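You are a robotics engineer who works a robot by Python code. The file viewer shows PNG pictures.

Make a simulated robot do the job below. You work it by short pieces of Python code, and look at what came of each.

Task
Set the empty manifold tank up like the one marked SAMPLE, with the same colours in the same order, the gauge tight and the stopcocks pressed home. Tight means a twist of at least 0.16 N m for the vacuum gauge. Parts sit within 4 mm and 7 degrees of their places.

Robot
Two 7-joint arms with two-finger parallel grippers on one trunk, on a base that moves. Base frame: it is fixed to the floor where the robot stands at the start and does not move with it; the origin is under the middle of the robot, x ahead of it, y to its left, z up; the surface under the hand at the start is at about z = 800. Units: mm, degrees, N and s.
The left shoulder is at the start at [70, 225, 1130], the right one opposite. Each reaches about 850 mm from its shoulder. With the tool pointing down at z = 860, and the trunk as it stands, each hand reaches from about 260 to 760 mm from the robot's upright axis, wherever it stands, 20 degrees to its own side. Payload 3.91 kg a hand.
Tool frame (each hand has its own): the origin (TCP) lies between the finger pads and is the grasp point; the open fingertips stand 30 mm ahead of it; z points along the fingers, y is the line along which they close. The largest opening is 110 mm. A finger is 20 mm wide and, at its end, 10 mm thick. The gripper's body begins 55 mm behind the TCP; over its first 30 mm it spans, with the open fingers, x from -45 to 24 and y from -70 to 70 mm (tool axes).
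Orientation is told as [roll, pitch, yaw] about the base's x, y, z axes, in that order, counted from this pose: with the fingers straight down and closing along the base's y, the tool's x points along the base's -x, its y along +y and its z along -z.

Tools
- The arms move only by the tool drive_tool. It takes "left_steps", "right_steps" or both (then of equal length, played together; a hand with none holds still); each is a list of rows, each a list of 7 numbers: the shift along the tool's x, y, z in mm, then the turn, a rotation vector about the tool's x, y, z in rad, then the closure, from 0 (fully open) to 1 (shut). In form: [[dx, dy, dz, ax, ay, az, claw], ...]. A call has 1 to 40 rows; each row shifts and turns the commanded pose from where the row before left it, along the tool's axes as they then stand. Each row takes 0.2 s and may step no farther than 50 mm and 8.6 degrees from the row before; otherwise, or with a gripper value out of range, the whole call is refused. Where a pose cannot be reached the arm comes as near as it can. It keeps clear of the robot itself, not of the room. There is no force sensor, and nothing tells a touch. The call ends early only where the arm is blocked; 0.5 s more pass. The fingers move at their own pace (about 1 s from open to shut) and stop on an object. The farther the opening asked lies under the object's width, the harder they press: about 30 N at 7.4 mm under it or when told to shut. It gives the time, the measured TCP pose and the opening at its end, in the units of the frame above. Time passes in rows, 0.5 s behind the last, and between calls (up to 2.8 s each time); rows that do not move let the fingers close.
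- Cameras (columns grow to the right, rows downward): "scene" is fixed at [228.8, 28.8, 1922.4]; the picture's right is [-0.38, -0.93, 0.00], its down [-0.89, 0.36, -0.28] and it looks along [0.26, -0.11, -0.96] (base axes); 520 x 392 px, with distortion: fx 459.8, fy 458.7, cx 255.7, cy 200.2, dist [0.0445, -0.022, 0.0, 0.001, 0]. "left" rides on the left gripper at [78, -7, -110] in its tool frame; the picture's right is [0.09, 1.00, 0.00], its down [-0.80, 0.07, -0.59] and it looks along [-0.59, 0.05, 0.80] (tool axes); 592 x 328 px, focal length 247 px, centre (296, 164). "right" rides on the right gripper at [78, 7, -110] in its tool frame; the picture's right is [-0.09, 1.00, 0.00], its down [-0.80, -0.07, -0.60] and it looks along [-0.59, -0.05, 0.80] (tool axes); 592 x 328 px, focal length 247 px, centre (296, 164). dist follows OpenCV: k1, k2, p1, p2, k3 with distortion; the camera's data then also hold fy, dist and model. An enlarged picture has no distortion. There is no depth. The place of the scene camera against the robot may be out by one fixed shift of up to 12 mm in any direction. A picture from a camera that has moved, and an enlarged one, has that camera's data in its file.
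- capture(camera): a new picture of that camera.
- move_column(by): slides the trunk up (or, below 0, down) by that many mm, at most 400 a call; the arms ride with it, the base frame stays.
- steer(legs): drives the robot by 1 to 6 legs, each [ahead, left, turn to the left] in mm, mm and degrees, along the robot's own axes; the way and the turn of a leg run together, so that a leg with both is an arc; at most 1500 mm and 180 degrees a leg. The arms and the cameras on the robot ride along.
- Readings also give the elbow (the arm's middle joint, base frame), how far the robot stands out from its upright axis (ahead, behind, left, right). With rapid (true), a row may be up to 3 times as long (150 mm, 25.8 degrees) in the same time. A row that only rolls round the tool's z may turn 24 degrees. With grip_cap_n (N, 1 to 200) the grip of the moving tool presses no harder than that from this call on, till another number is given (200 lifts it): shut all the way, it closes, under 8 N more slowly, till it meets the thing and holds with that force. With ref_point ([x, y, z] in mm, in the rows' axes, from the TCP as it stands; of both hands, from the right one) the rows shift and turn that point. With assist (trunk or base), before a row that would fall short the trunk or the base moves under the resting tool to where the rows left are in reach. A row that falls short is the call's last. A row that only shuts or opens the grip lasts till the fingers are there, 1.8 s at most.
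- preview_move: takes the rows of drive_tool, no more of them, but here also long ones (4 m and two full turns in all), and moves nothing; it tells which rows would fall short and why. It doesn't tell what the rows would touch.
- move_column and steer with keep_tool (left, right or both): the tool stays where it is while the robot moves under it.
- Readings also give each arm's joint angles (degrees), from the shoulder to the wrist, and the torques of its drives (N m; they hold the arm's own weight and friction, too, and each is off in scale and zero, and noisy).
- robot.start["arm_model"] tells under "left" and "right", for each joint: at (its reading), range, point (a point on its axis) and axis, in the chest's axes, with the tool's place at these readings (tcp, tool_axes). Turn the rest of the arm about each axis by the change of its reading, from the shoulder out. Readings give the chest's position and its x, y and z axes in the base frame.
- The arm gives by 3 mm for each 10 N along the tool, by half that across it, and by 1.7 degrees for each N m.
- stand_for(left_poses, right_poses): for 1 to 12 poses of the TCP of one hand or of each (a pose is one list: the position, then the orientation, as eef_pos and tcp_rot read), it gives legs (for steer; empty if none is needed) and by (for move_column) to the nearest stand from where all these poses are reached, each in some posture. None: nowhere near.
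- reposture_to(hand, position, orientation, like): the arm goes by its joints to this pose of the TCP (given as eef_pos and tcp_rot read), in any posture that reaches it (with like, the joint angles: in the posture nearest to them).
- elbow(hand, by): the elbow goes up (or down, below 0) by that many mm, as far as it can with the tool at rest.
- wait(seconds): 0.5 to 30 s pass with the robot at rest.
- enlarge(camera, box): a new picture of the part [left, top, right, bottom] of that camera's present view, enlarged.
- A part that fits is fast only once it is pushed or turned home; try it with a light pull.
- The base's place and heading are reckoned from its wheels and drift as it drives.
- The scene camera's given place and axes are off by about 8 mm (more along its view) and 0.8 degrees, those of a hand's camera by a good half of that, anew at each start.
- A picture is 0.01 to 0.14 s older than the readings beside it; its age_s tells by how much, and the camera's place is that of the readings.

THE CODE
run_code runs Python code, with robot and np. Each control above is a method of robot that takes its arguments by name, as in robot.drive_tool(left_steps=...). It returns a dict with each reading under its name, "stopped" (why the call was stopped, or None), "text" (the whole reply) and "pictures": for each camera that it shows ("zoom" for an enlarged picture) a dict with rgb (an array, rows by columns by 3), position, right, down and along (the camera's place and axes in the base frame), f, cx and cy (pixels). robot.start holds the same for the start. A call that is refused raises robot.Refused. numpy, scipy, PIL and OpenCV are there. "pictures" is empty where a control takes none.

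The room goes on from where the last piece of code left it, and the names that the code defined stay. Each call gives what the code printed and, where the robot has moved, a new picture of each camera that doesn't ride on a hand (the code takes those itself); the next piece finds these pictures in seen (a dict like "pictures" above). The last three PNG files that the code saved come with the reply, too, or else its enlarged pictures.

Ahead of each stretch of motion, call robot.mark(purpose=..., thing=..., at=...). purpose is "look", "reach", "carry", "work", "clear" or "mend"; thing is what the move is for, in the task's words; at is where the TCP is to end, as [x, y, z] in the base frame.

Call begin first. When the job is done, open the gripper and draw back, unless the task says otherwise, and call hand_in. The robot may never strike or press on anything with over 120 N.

Request:
begin()

```text
The code runs in /workdir/runs/start0.
time: 0.0
left_eef_pos: [464.0, 97.7, 1128.4]
left_tcp_rot: [0.2, 0.1, 0.0]
left_opening: 109.8
left_joint angles: [146.6, 17.8, -120.1, 90.7, -83.7, 52.6, 151.0]
left_joint torques: [14.85, 1.34, 4.58, -4.75, 0.06, -0.04, 0.19]
left_elbow: [238.1, 300.0, 1364.0]
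right_eef_pos: [381.7, -333.6, 1123.1]
right_tcp_rot: [0.1, 0.1, 0.0]
right_opening: 109.9
right_joint angles: [-0.3, 139.6, 21.2, 111.3, -83.9, 52.4, 124.4]
right_joint torques: [8.11, 7.89, 5.27, -6.37, 0.03, 0.08, -0.04]
right_elbow: [89.2, -412.3, 1364.6]
trunk travel left (down, up): [-625.0, 315.0]
robot x, y, heading: [0.1, -3.4, -0.1]
stands out: [516.0, 265.0, 374.0, 495.0]
chest position: [3.4, -1.0, 1129.4]
chest axes: [[1.0, 0.0, -0.0033], [0.0, 1.0, 0.001], [0.0033, -0.001, 1.0]]
at 0 s; pictures: scene
```

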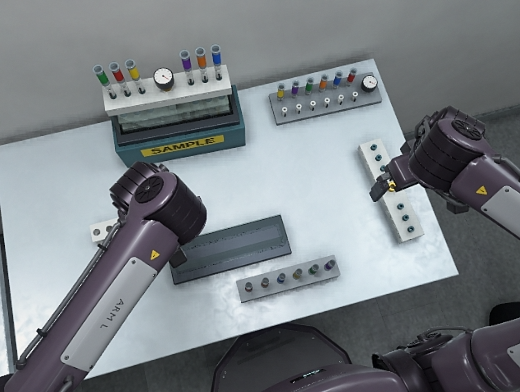

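```python
from PIL import Image
import json
print(robot.start.keys())
print(robot.start['text'] if 'text' in robot.start else '')
print(robot.start['arm_model'])
def save(p,name,scale=1):
    im=Image.fromarray(np.asarray(p['rgb']).astype(np.uint8))
    if scale!=1: im=im.resize((int(im.width*scale),int(im.height*scale)),Image.LANCZOS)
    im.save(name)
L0=robot.capture(camera='left'); R0=robot.capture(camera='right')
print(L0['text'])
for k,v in L0['pictures'].items(): print(k,{a:b for a,b in v.items() if a!='rgb'})
for k,v in R0['pictures'].items(): print(k,{a:b for a,b in v.items() if a!='rgb'})
S0=robot.start['pictures']['scene']
print({a:b for a,b in S0.items() if a!='rgb'})
save(L0['pictures']['left'],'l.png',2);save(R0['pictures']['right'],'r.png',2);save(S0,'s.png',2.5)
```

```text
dict_keys(['stopped', 'text', 'time', 'left_eef_pos', 'left_tcp_rot', 'left_opening', 'left_joint angles', 'left_joint torques', 'left_elbow', 'right_eef_pos', 'right_tcp_rot', 'right_opening', 'right_joint angles', 'right_joint torques', 'right_elbow', 'trunk travel left (down, up)', 'robot x, y, heading', 'stands out', 'chest position', 'chest axes', 'pictures', 'arm_model'])
time: 0.0
left_eef_pos: [464.0, 97.7, 1128.4]
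left_tcp_rot: [0.2, 0.1, 0.0]
left_opening: 109.8
left_joint angles: [146.6, 17.8, -120.1, 90.7, -83.7, 52.6, 151.0]
left_joint torques: [14.85, 1.34, 4.58, -4.75, 0.06, -0.04, 0.19]
left_elbow: [238.1, 300.0, 1364.0]
right_eef_pos: [381.7, -333.6, 1123.1]
right_tcp_rot: [0.1, 0.1, 0.0]
right_opening: 109.9
right_joint angles: [-0.3, 139.6, 21.2, 111.3, -83.9, 52.4, 124.4]
right_joint torques: [8.11, 7.89, 5.27, -6.37, 0.03, 0.08, -0.04]
right_elbow: [89.2, -412.3, 1364.6]
trunk travel left (down, up): [-625.0, 315.0]
robot x, y, heading: [0.1, -3.4, -0.1]
stands out: [516.0, 265.0, 374.0, 495.0]
chest position: [3.4, -1.0, 1129.4]
chest axes: [[1.0, 0.0, -0.0033], [0.0, 1.0, 0.001], [0.0033, -0.001, 1.0]]
{'left': {'at': [146.63, 17.77, -120.15, 90.72, -83.72, 52.57, 150.98], 'range': [[-66.0, 170.0], [-23.0, 147.0], [-147.0, 147.0], [2.0, 144.0], [-84.0, 84.0], [-115.0, 115.0], [-172.0, 172.0]], 'point': [[66.3, 156.1, 0.3], [66.3, 226.1, 0.2], [113.2, 253.7, 71.9], [234.0, 301.4, 238.1], [403.6, 71.6, 236.0], [455.9, 100.4, 190.6], [456.1, 100.3, 135.6]], 'axis': [[0.0, -1.0, 0.001], [-0.8369, 0.0005, 0.5473], [-0.5212, -0.306, -0.7967], [0.6398, 0.4777, -0.6021], [-0.5282, -0.2957, -0.796], [-0.4849, 0.8746, -0.0031], [-0.0042, 0.0012, 1.0]], 'slides': [False, False, False, False, False, False, False], 'tcp': [456.7, 100.2, 0.6], 'tool_axes': [[-1.0, 0.0002, -0.0042], [0.0002, 1.0, -0.0012], [0.0042, -0.0012, -1.0]]}, 'right': {'at': [-0.26, 139.6, 21.2, 111.35, -83.89, 52.41, 124.41], 'range': [[-66.0, 170.0], [-23.0, 147.0], [-147.0, 147.0], [2.0, 144.0], [-84.0, 84.0], [-115.0, 115.0], [-172.0, 172.0]], 'point': [[66.3, -153.9, 0.6], [66.3, -223.9, 0.6], [66.4, -282.1, 69.2], [85.2, -412.6, 233.9], [339.5, -282.3, 232.6], [373.3, -331.4, 187.1], [373.6, -331.4, 132.1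]], 'axis': [[0.0, -1.0, 0.001], [-1.0, 0.0, 0.0012], [0.0009, -0.6473, 0.7622], [-0.3608, 0.7106, 0.604], [0.3403, -0.5026, 0.7947], [0.825, 0.5651, 0.0041], [0.0055, -0.0008, -1.0]], 'slides': [False, False, False, False, False, False, False], 'tcp': [374.4, -331.5, -2.9], 'tool_axes': [[-1.0, 0.0, -0.0055], [0.0, 1.0, -0.0008], [0.0055, -0.0008, -1.0]]}}
taken
left {'position': array([ 386.8,   90.6, 1236.9]), 'right': array([-8.86e-02,  9.96e-01,  2.00e-04]), 'down': array([0.8015, 0.0712, 0.5938]), 'along': array([ 0.5914,  0.0527, -0.8046]), 'f': 247.3, 'cx': 296.0, 'cy': 164.0, 'age_s': 0.024}
right {'position': array([ 304.7, -326.1, 1234.8]), 'right': array([0.0873, 0.9962, 0.0012]), 'down': array([ 0.8021, -0.071 ,  0.593 ]), 'along': array([ 0.5908, -0.0509, -0.8052]), 'f': 247.3, 'cx': 296.0, 'cy': 164.0, 'age_s': 0.038}
{'position': array([ 228.8,   28.8, 1922.4]), 'right': array([-0.3775, -0.926 ,  0.    ]), 'down': array([-0.8881,  0.362 , -0.2832]), 'along': array([ 0.2623, -0.1069, -0.959 ]), 'f': 459.8, 'cx': 255.7, 'cy': 200.2, 'fy': 458.7, 'dist': array([ 0.0445, -0.022 ,  0.    ,  0.001 ,  0.    ]), 'model': 'radial', 'age_s': 0.069}
at 0 s; pictures: l.png, r.png, s.png
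```

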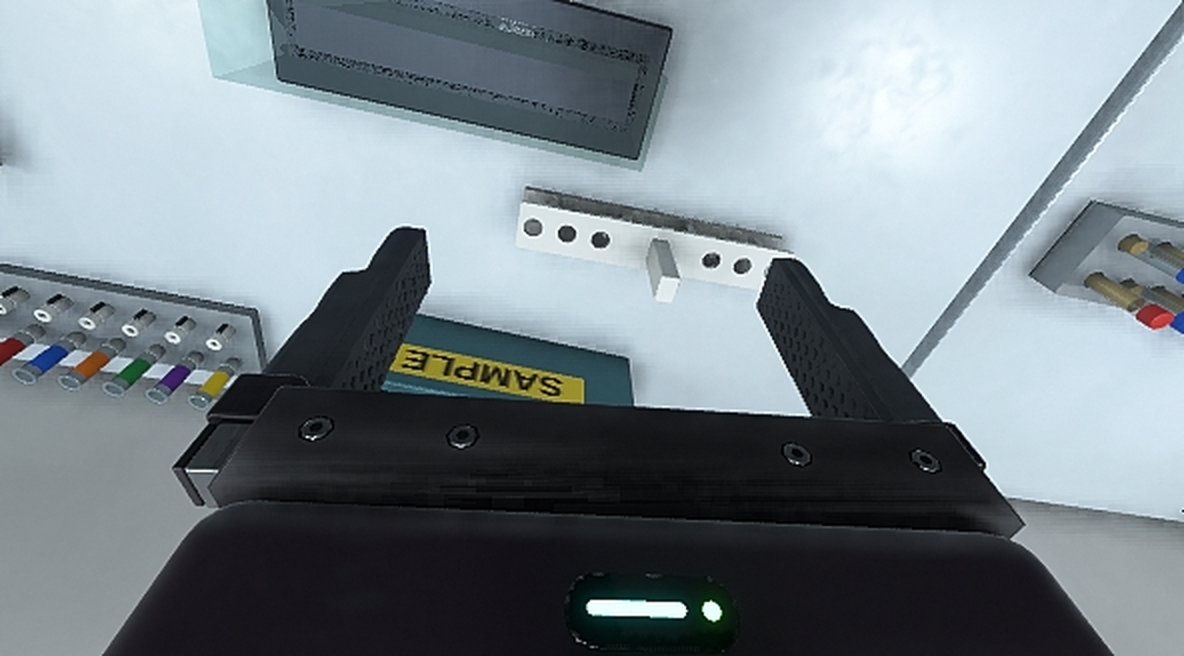

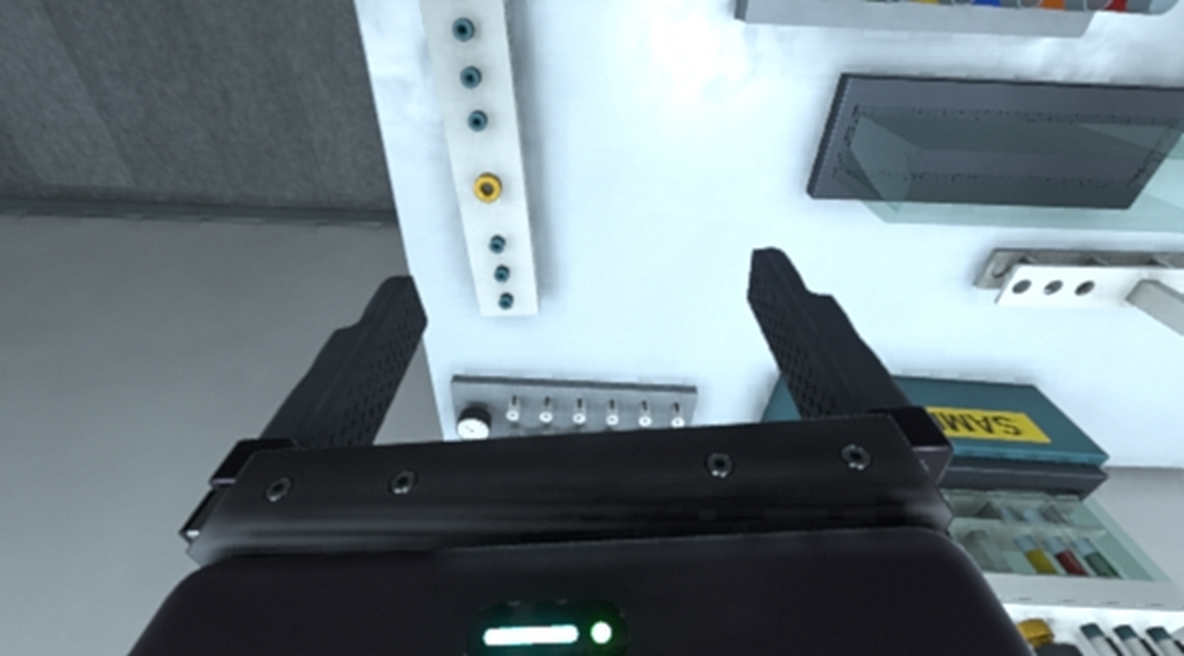

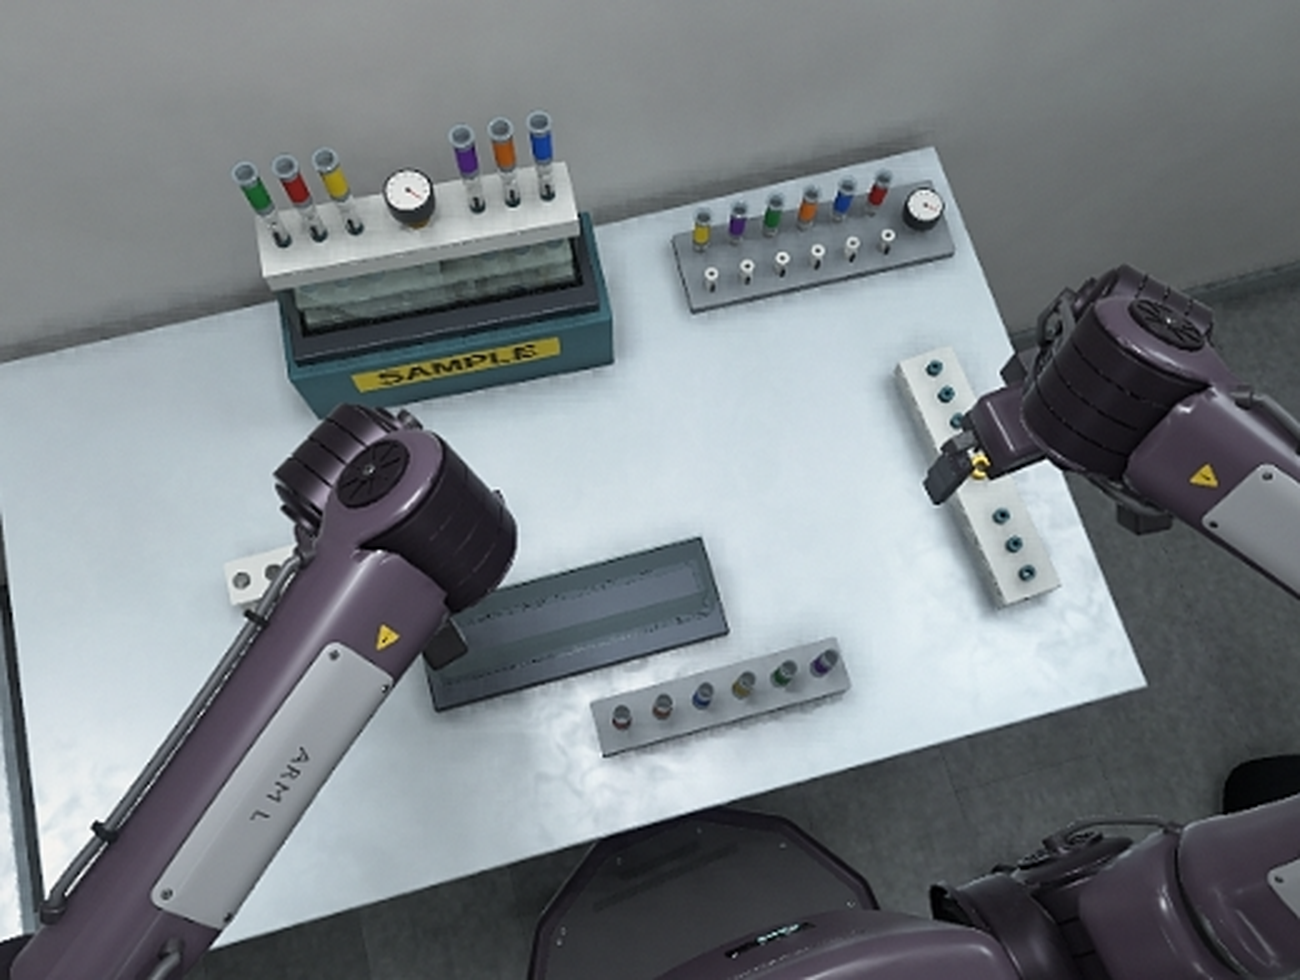

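```python
def zoom(cam,box,name=None,scale=1):
    r=robot.enlarge(camera=cam,box=box)
    p=r['pictures']['zoom']
    if name: save(p,name,scale)
    return p
Zs=zoom('scene',[85,35,255,175],'a.png',2)
Zr=zoom('scene',[262,50,392,135],'b.png',2)
Zt=zoom('scene',[160,200,350,315],'c.png',2)
print(Zs['rgb'].shape,{a:b for a,b in Zs.items() if a!='rgb'})
```

```text
(392, 520, 3) {'position': array([ 228.8,   28.8, 1922.4]), 'right': array([-0.3775, -0.926 ,  0.    ]), 'down': array([-0.8881,  0.362 , -0.2832]), 'along': array([ 0.2623, -0.1069, -0.959 ]), 'f': 1290.3, 'cx': 499.3, 'cy': 462.1, 'age_s': 0.069}
at 0 s; pictures: a.png, b.png, c.png
```

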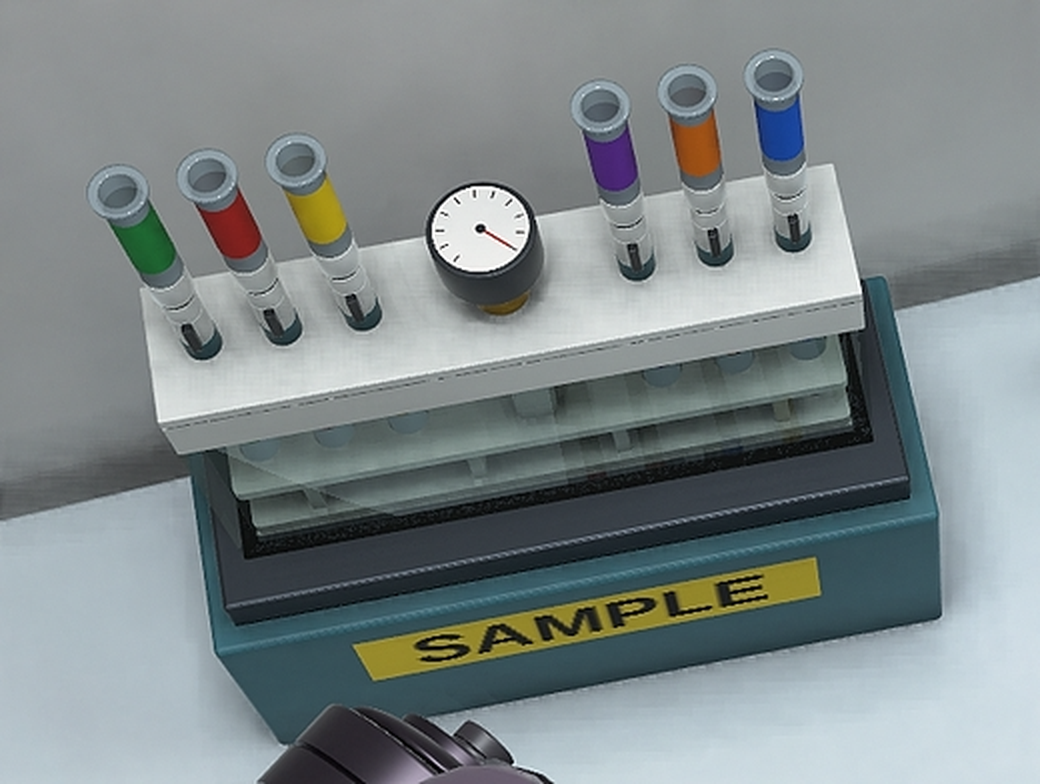

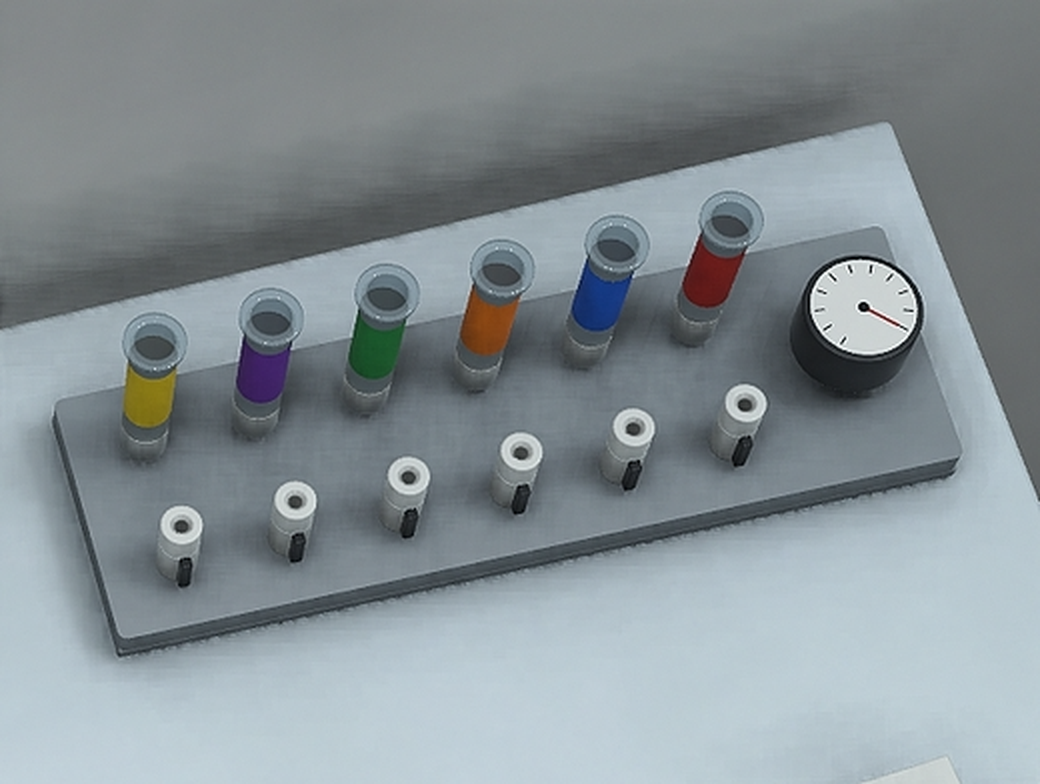

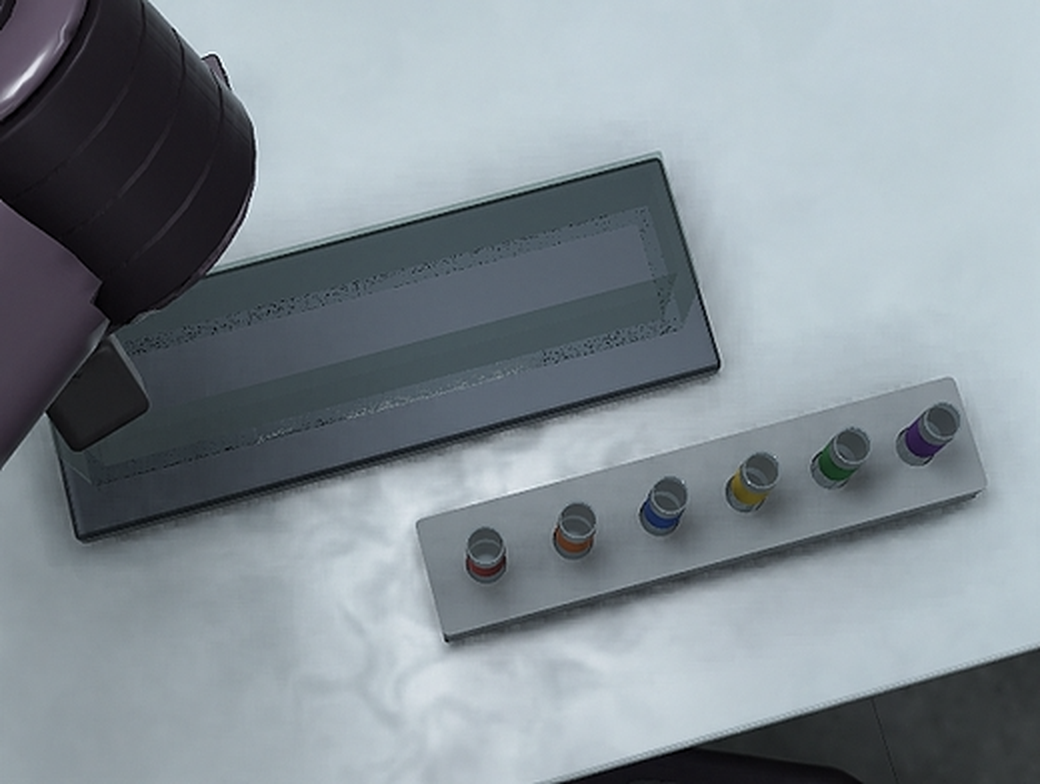

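```python
Za=zoom('right',[450,210,592,328],'a.png',2)
Zb=zoom('left',[240,70,420,170],'b.png',2)
Zc=zoom('scene',[345,125,445,250],'c.png',2)
print(Za['rgb'].shape)
```

```text
(328, 592, 3)
at 0 s; pictures: a.png, b.png, c.png
```

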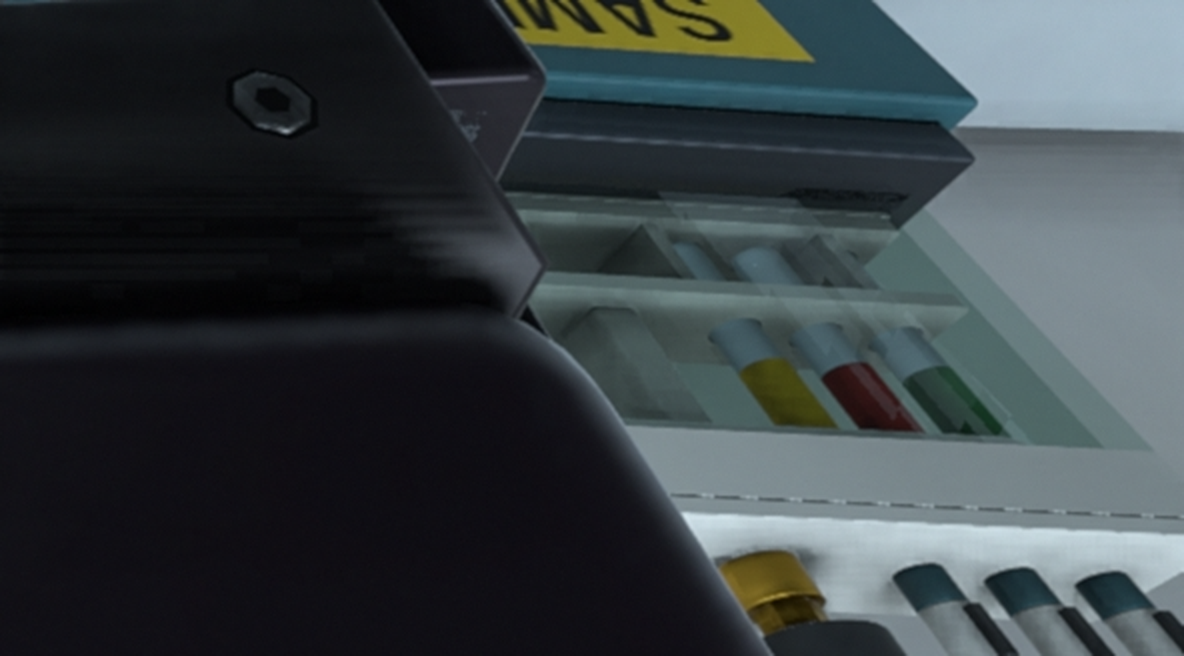

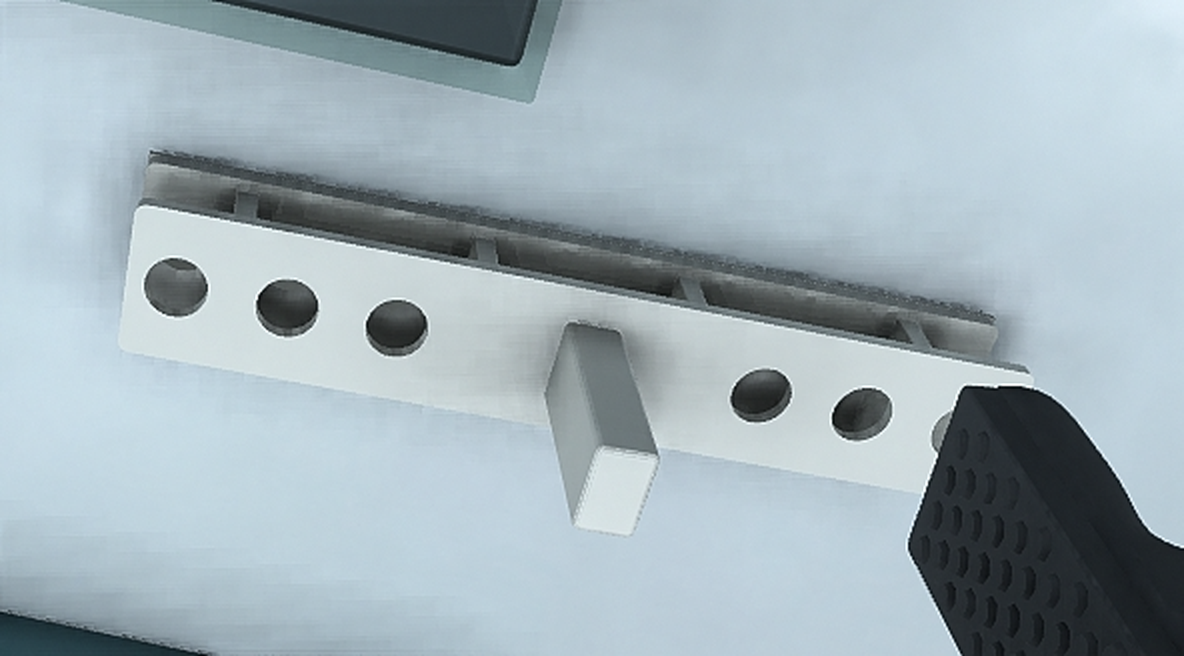

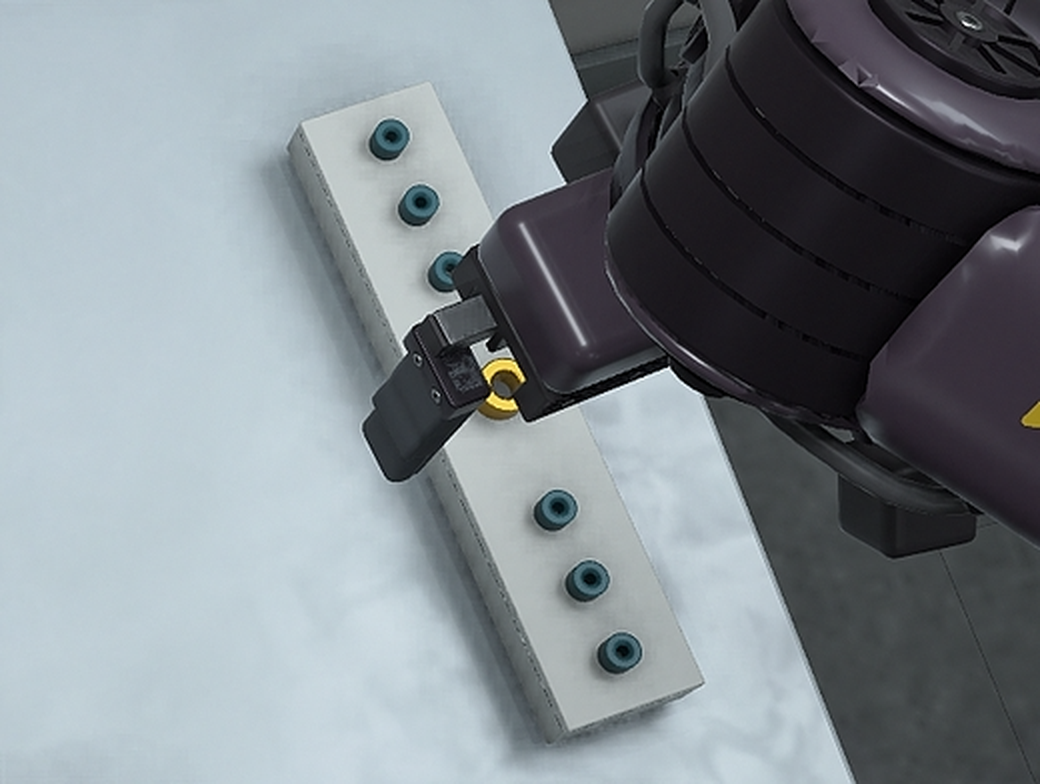

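```python
Zd=zoom('scene',[160,70,245,134],'a.png',2)
Ze=zoom('scene',[100,80,185,144],'b.png',2)
Zf=zoom('right',[470,105,592,175],'c.png',2)
```

```text
at 0 s; pictures: a.png, b.png, c.png
```

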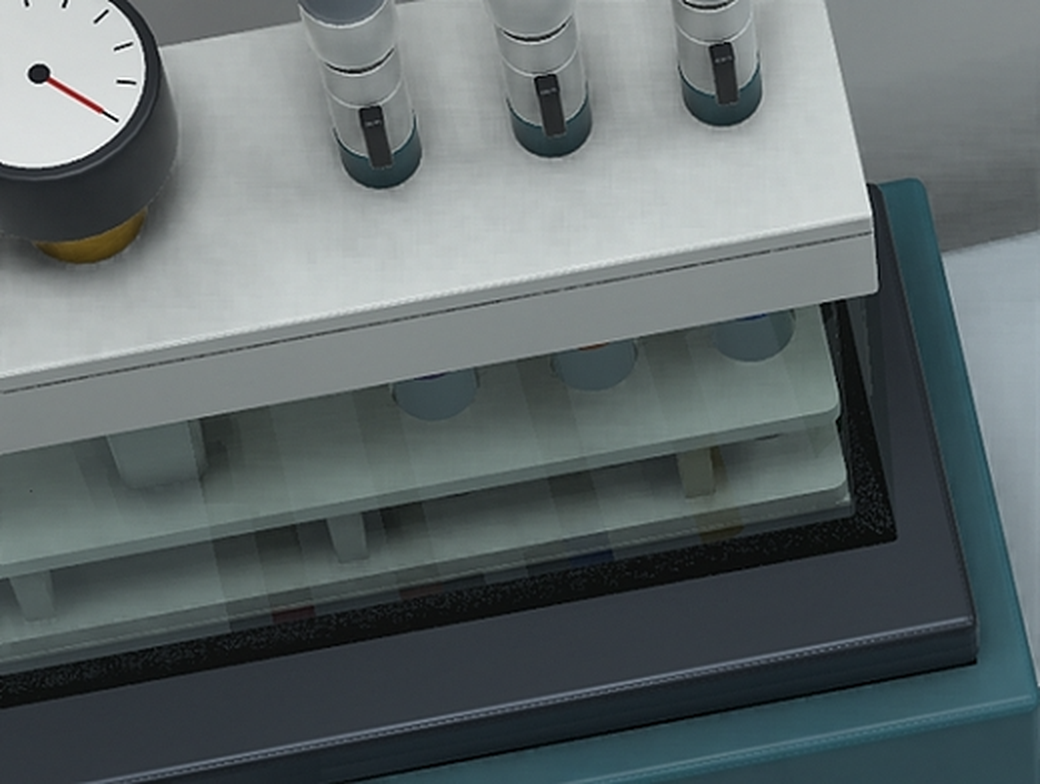

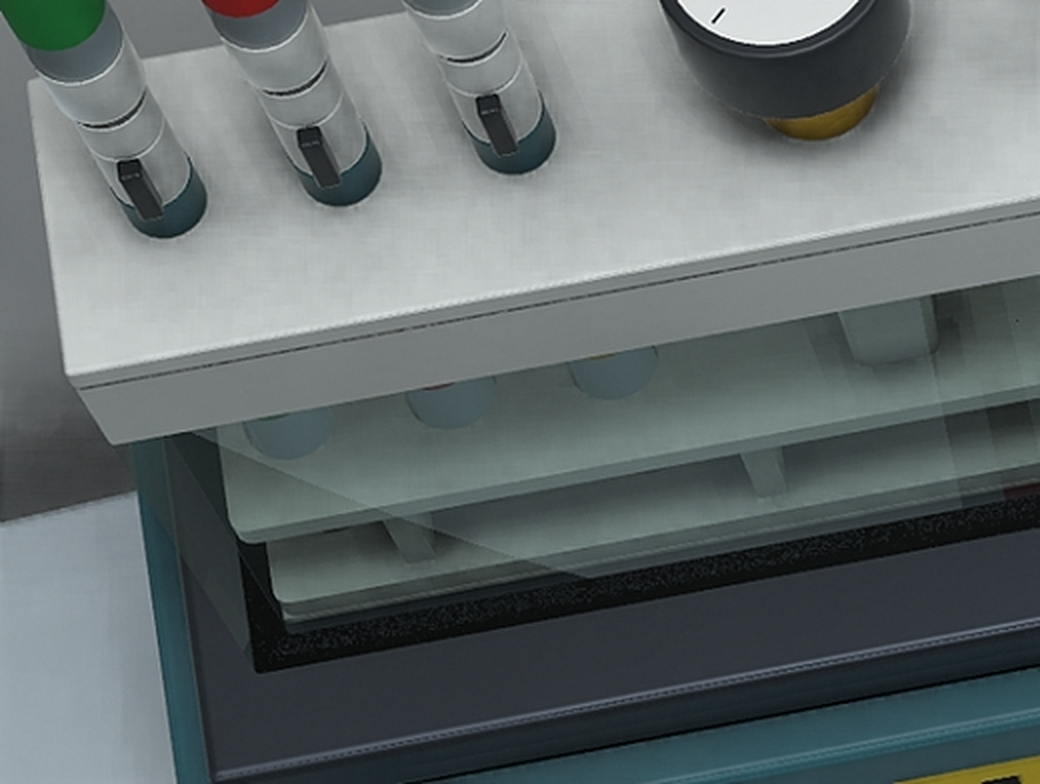

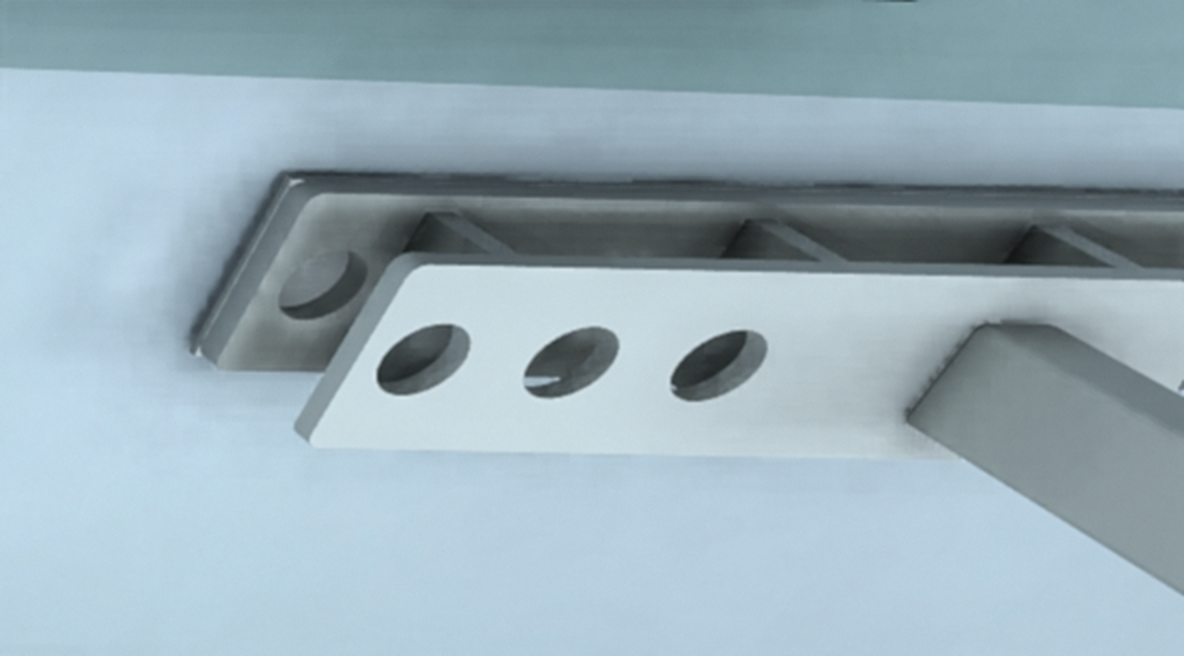

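```python
from scipy.spatial.transform import Rotation as Rot
import cv2
np.set_printoptions(precision=2,suppress=True,linewidth=160)
def ray(p,u,v,s=1):
    # u,v in saved picture of scale s
    u=(u+0.5)/s-0.5 if False else u/s; v=v/s
    x=(u-p['cx'])/p['f']; y=(v-p['cy'])/p.get('fy',p['f'])
    if 'dist' in p and p['dist'] is not None:
        q=cv2.undistortPoints(np.array([[[x,y]]],float),np.eye(3),np.array(p['dist'],float))[0,0]; x,y=q
    d=np.array(p['along'])+x*np.array(p['right'])+y*np.array(p['down'])
    return np.array(p['position'],float),d/np.linalg.norm(d)
def onz(p,u,v,z,s=1):
    o,d=ray(p,u,v,s); return o+d*(z-o[2])/d[2]
def tri(*rays):
    A=np.zeros((3,3));b=np.zeros(3)
    for o,d in rays:
        M=np.eye(3)-np.outer(d,d);A+=M;b+=M@o
    X=np.linalg.solve(A,b)
    return X,[float(np.linalg.norm(np.cross(X-o,d))) for o,d in rays]
def proj(p,X,s=1):
    X=np.asarray(X,float)-np.array(p['position'])
    z=X@np.array(p['along'])
    return np.stack([(X@np.array(p['right'])/z*p['f']+p['cx'])*s,(X@np.array(p['down'])/z*p['f']+p['cy'])*s],-1)
Zg=zoom('left',[90,0,350,100],'a.png',2)
Zh=zoom('right',[360,0,592,128],'b.png',2)
Zi=zoom('right',[190,0,330,170],'c.png',2)
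for z in (Zg,Zh,Zi): print(z['f'],z['cx'],z['cy'],z['position'])
```

```text
563.2 469.0 373.4 [ 386.8   90.6 1236.9]
631.2 -163.3 418.5 [ 304.7 -326.1 1234.8]
477.2 365.5 316.4 [ 304.7 -326.1 1234.8]
at 0 s; pictures: a.png, b.png, c.png
```

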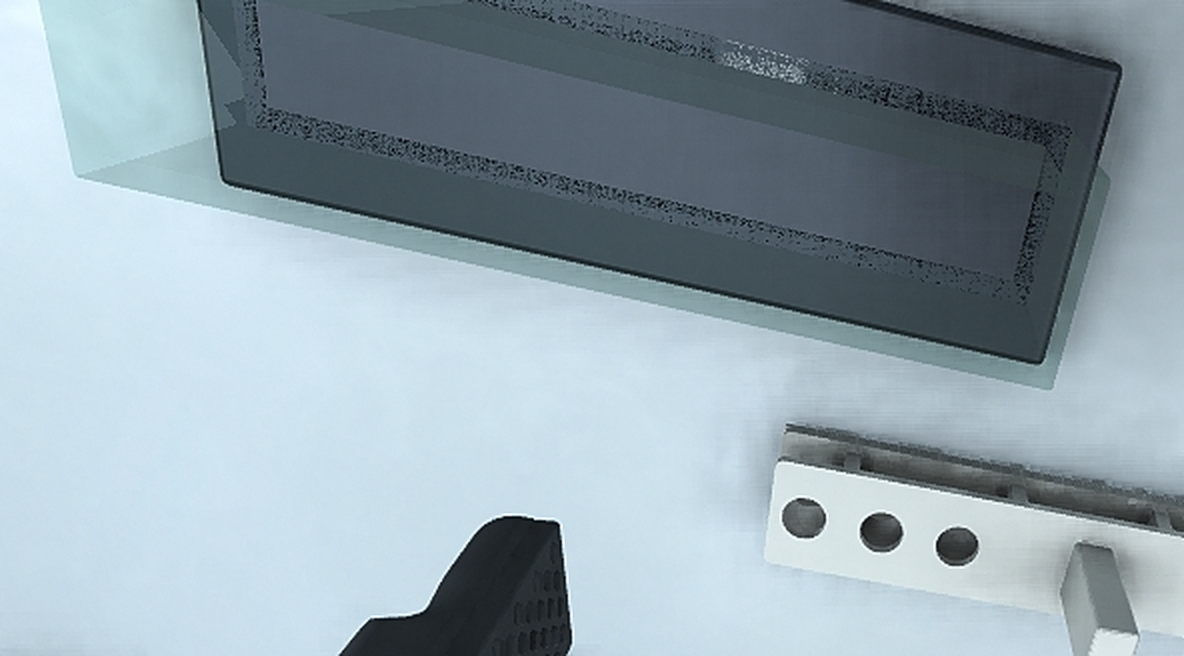

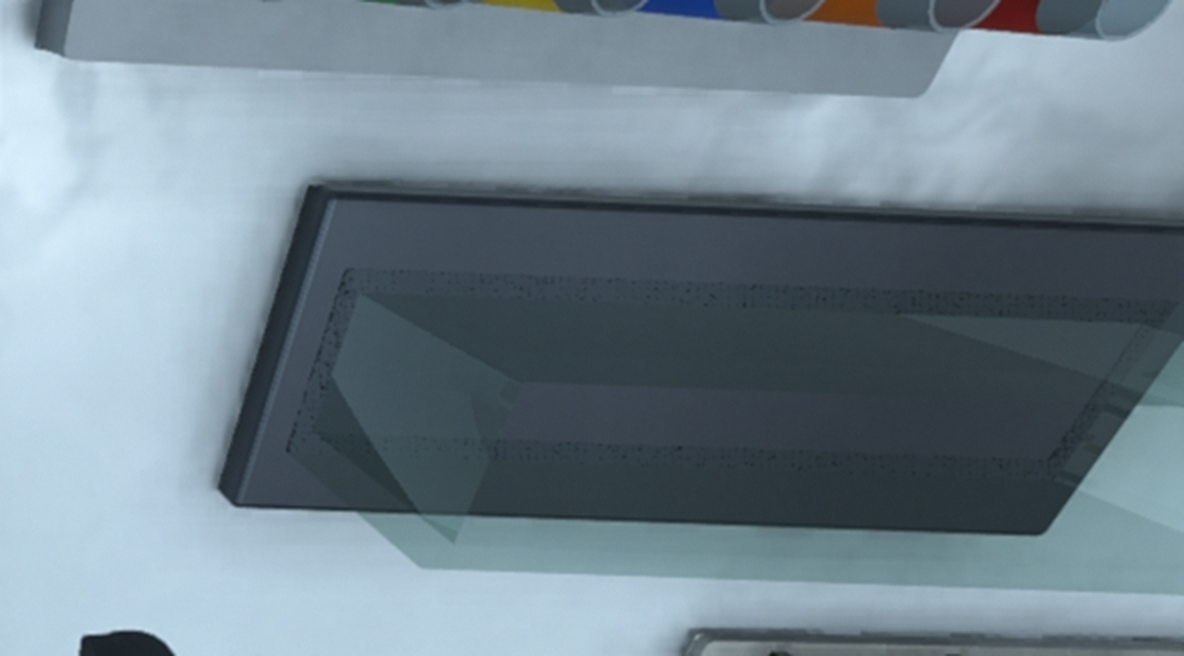

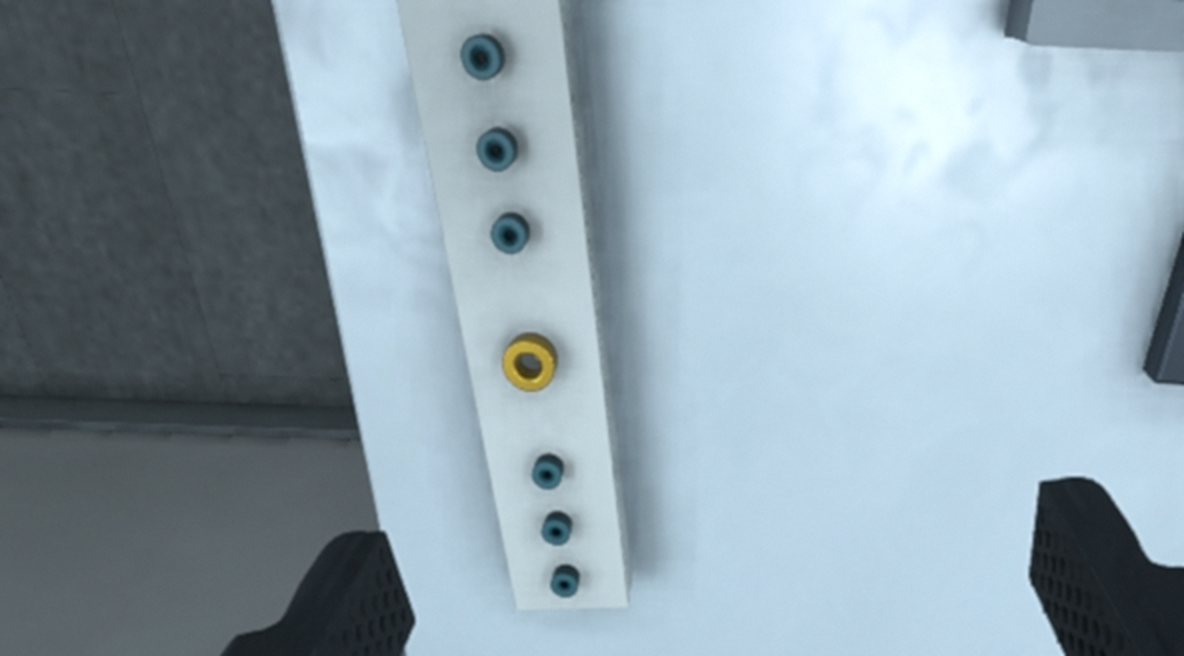

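```python
def T(name,*obs):
    X,e=tri(*[ray(p,u,v,2) for p,u,v in obs]); print(name,X,np.array(e)); return X
T('base FR',(Zt,660,157),(Zg,224,182),(Zh,237,504))
T('base FR hands',(Zg,224,182),(Zh,237,504))
T('base FL',(Zg,1043,363),(Zh,1043,533))
T('base NL',(Zg,1120,66),(Zt,79,540))
T('base NR',(Zt,720,366),(Zh,330,195))
T('glass FR',(Zt,661,151),(Zg,76,176),(Zh,421,568))
T('glass FR hands',(Zg,76,176),(Zh,421,568))
for a,b in zip([(176,287),(287,307),(397,327)],[(423,359),(571,362),(719,365)]): T('hole',(Zb,*a),(Zf,*b))
for a,b in zip([(391,135),(421,201),(503,386),(558,508),(590,579),(622,652)],[(564,583),(556,531),(529,365),(509,235),(495,150),(481,58)]): T('port',(Zc,*a),(Zi,*b))
Zj=zoom('left',[0,120,150,215],'a.png',2)
Zk=zoom('right',[215,175,360,230],'b.png',2)
Zl=zoom('scene',[230,245,345,310],'c.png',2)
```

```text
base FR [ 480.61 -142.79  814.48] [8.48 1.75 7.39]
base FR hands [ 483.98 -145.69  815.01] [3.17 3.17]
base FL [521.03 141.22 811.98] [3.31 3.31]
base NL [432.97 177.29 671.36] [3.88 3.88]
base NR [ 385.85 -127.86  800.19] [8.45 8.45]
glass FR [ 462.17 -129.45  908.55] [8.24 1.19 7.94]
glass FR hands [ 465.62 -132.15  909.  ] [3.79 3.79]
hole [580.08  55.19 837.11] [3.25 3.25]
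hole [583.33  85.06 837.13] [3.32 3.32]
hole [586.72 115.15 837.01] [3.38 3.38]
port [ 540.09 -420.01  860.21] [5.65 5.65]
port [ 509.82 -417.23  863.61] [5.97 5.97]
port [ 431.21 -412.47  864.26] [7.62 7.62]
port [ 383.97 -414.97  847.25] [8.4 8.4]
port [ 357.61 -421.69  821.18] [8.37 8.37]
port [ 328.95 -428.9   791.81] [8.07 8.07]
at 0 s; pictures: a.png, b.png, c.png
```

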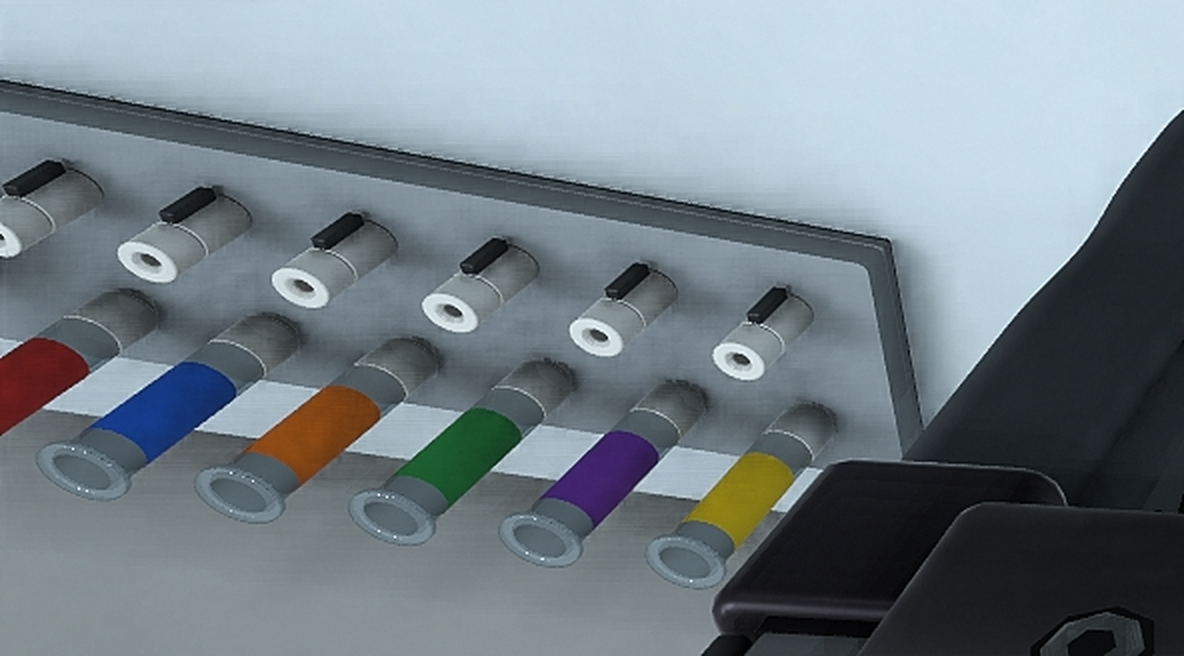

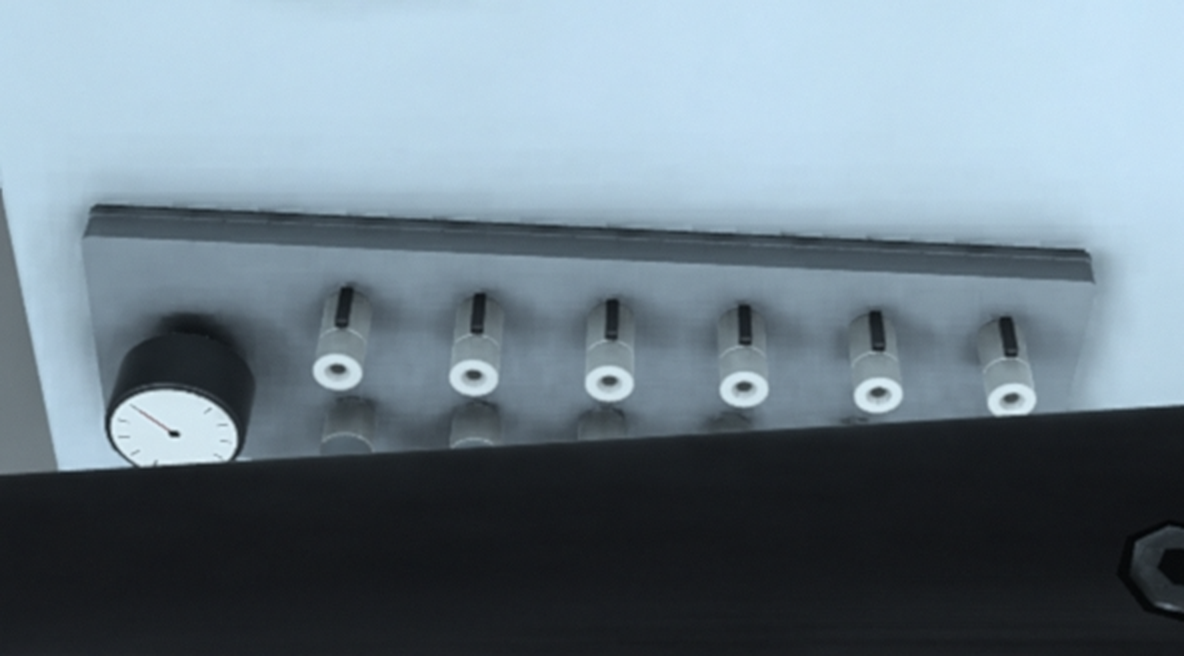

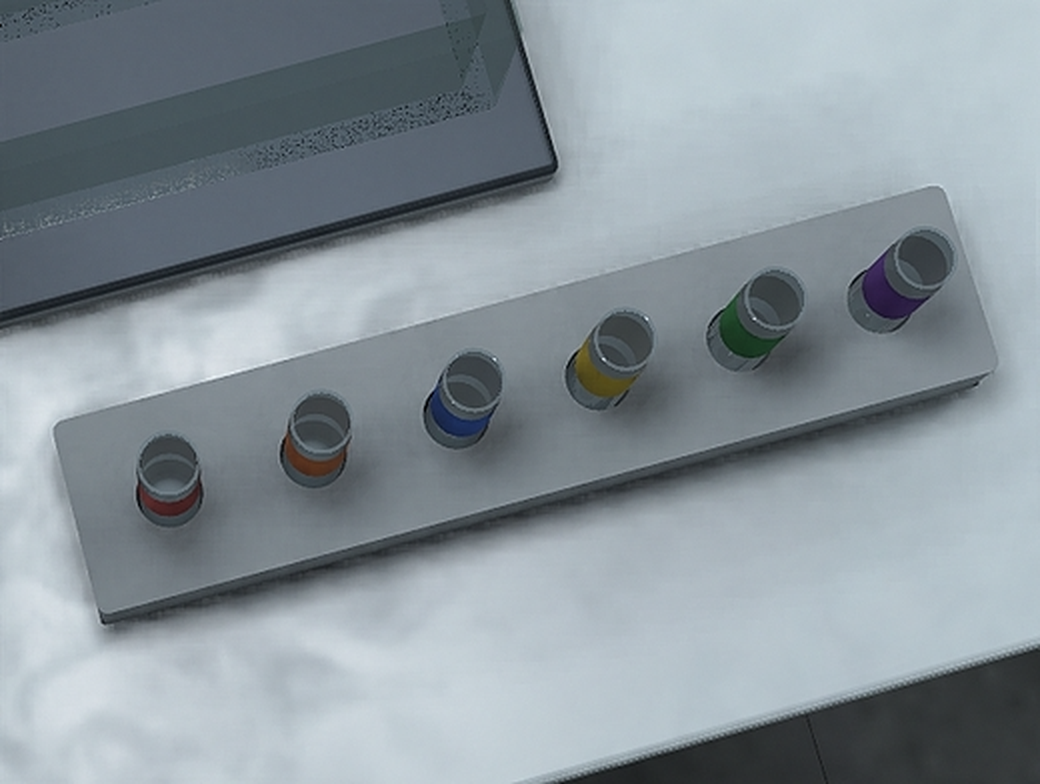

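```python
from scipy.optimize import least_squares
OBS=[]  # (cam, pic, u, v (unscaled), name, sigma px)
def add(cam,p,name,u,v,s=2,sig=None):
    OBS.append((cam,{k:p[k] for k in p if k!='rgb'},u/s,v/s,name,sig))
for i,uv in enumerate([(181,526),(295,501),(408,477),(521,453),(633,429),(746,405)]): add('scene',Zr,f'sc{i}',*uv)
for i,uv in enumerate([(739,359),(596,335),(450,311),(300,286),(148,260)]): add('left',Zj,f'sc{i}',*uv)
for i,uv in enumerate([(1010,399),(878,394),(744,388),(609,382),(474,376),(337,370)]): add('right',Zk,f'sc{i}',*uv)
for i,uv in enumerate([(154,343),(271,318),(387,293),(502,269),(616,244)]): add('scene',Zr,f'ca{i}',*uv)
for i,uv in enumerate([(686,560),(541,539),(393,516),(240,493),(84,470)]): add('left',Zj,f'ca{i}',*uv)
add('scene',Zr,'gauge',864,307);add('right',Zk,'gauge',175,434)
add('scene',Zt,'bFR',660,157);add('left',Zg,'bFR',224,182);add('right',Zh,'bFR',237,504)
add('left',Zg,'bFL',1043,363);add('right',Zh,'bFL',1043,533)
add('left',Zg,'bNL',1120,66);add('scene',Zt,'bNL',79,540)
add('scene',Zt,'bNR',720,366);add('right',Zh,'bNR',330,195)
add('scene',Zt,'gFR',661,151);add('left',Zg,'gFR',76,176);add('right',Zh,'gFR',421,568)
for i,(a,b) in enumerate(zip([(176,287),(287,307),(397,327)],[(423,359),(571,362),(719,365)])):
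    add('left',Zb,f'h{5-i}',*a);add('right',Zf,f'h{5-i}',*b)
for n,a,b in zip(['lp0','lp1','lpg','lp3','lp4','lp5'],[(391,135),(421,201),(503,386),(558,508),(590,579),(622,652)],[(564,583),(556,531),(529,365),(509,235),(495,150),(481,58)]):
    add('scene',Zc,n,*a);add('right',Zi,n,*b)
CAL={c:np.zeros(6) for c in ('scene','left','right')}
def corr(cam,p,cal=None):
    c=CAL[cam] if cal is None else cal
    R=np.array([p['right'],p['down'],p['along']],float).T
    U,_,Vt=np.linalg.svd(R);R=U@Vt
    R2=R@Rot.from_rotvec(np.radians(c[3:])).as_matrix()
    q=dict(p);q['position']=np.array(p['position'])+R@c[:3]
    q['right'],q['down'],q['along']=R2.T
    return q
PTS={}
EXTRA=[]
def ba(verbose=True,obs=None):
    obs=OBS if obs is None else obs
    names=sorted({o[4] for o in obs})
    x0=[CAL[c] for c in CAL]
    for n in names:
        if n in PTS: x0.append(PTS[n])
        else:
            rs=[ray(corr(o[0],o[1]),o[2],o[3]) for o in obs if o[4]==n]
            x0.append(tri(*rs)[0] if len(rs)>1 else rs[0][0]+rs[0][1]*(830-rs[0][0][2])/rs[0][1][2])
    x0=np.concatenate(x0)
    idx={n:18+3*i for i,n in enumerate(names)}
    def res(x,det=False):
        cal={c:x[6*i:6*i+6] for i,c in enumerate(CAL)}
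        P={n:x[idx[n]:idx[n]+3] for n in names}
        r=[];cache={}
        for cam,p,u,v,n,sig in obs:
            key=(cam,tuple(p['position']),p['f'],p['cx'],p['cy'])
            if key not in cache: cache[key]=corr(cam,p,cal[cam])
            q=cache[key]
            e=(proj(q,P[n])-[u,v])
            d=np.linalg.norm(P[n]-q['position'])
            emm=e*d/p['f']
            s=sig if sig else 0.25+d*0.0004
            r.append(emm/s)
            if det and np.linalg.norm(emm)>det: print('  res',cam,n,emm)
        r.append(cal['scene']/[9,9,12,.6,.6,.6])
        for c in('left','right'): r.append(cal[c]/[3,3,4,.4,.4,.4])
        for f in EXTRA: r.append(np.atleast_1d(f(P,cal)))
        return np.concatenate(r)
    s=least_squares(res,x0,loss='soft_l1',f_scale=2,x_scale='jac')
    for i,c in enumerate(CAL): CAL[c]=s.x[6*i:6*i+6].copy()
    cov=np.linalg.pinv(s.jac.T@s.jac);sd=np.sqrt(np.diag(cov))
    for n in names: PTS[n]=s.x[idx[n]:idx[n]+3].copy()
    if verbose:
        print('cost',s.cost)
        for i,c in enumerate(CAL): print(c,CAL[c],sd[6*i:6*i+6])
        for n in names: print(n,PTS[n],sd[idx[n]:idx[n]+3])
        res(s.x,1.0)
    return s
def samez(names,s=0.2):
    return lambda P,cal: (np.array([P[n][2] for n in names])-np.mean([P[n][2] for n in names]))/s
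EXTRA=[samez([f'sc{i}' for i in range(6)]),samez([f'ca{i}' for i in range(5)]),samez(['bFR','bFL','bNL','bNR']),samez(['lp0','lp1','lp3','lp4','lp5']),samez(['h3','h4','h5'])]
s=ba()
```

```text
cost 11.911923891779189
scene [-7.16 -1.52  4.1   0.48  0.31 -0.13] [5.45 4.66 6.88 0.27 0.29 0.26]
left [-1.11  3.4   0.88  0.1   1.01  0.13] [2.79 2.83 3.02 0.26 0.24 0.22]
right [-0.03 -3.98 -1.82  0.07  0.2  -0.06] [2.82 2.89 3.   0.27 0.21 0.22]
bFL [521.36 149.47 806.54] [4.03 3.74 5.33]
bFR [ 485.92 -141.06  806.61] [3.67 2.53 5.32]
bNL [422.67 160.15 806.57] [3.66 3.72 5.33]
bNR [ 387.73 -129.83  806.55] [3.37 2.43 5.33]
ca0 [ 785.35 -267.52  871.6 ] [5.58 3.45 5.42]
ca1 [ 779.86 -305.77  871.6 ] [5.55 3.62 5.42]
ca2 [ 774.02 -343.77  871.58] [5.52 3.82 5.42]
ca3 [ 768.18 -381.98  871.59] [5.49 4.05 5.42]
ca4 [ 762.64 -420.13  871.59] [5.48 4.29 5.42]
gFR [ 466.86 -127.81  903.6 ] [3.36 2.37 4.47]
gauge [ 727.41 -500.76  837.88] [5.55 4.81 5.87]
h3 [587.92 123.19 832.19] [4.29 3.6  5.22]
h4 [584.6   92.73 832.19] [4.24 3.39 5.22]
h5 [581.38  62.46 832.17] [4.18 3.2  5.22]
lp0 [ 557.97 -431.13  829.83] [4.36 4.   5.67]
lp1 [ 527.59 -429.36  829.84] [4.17 3.94 5.67]
lp3 [ 390.8  -421.62  829.84] [3.58 3.75 5.67]
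lp4 [ 360.   -420.06  829.83] [3.54 3.72 5.67]
lp5 [ 329.68 -418.13  829.83] [3.54 3.7  5.67]
lpg [ 444.16 -424.59  830.62] [3.89 3.92 6.44]
sc0 [ 740.99 -260.84  831.46] [5.24 3.3  5.59]
sc1 [ 735.25 -298.94  831.5 ] [5.22 3.46 5.59]
sc2 [ 729.55 -337.08  831.51] [5.21 3.65 5.59]
sc3 [ 723.78 -375.3   831.51] [5.2  3.87 5.6 ]
sc4 [ 718.01 -413.2   831.47] [5.2  4.11 5.6 ]
sc5 [ 712.04 -451.67  831.49] [5.22 4.39 5.59]
  res scene bFR [-1.01  1.14]
at 0 s; pictures: none, as the robot has not moved
```

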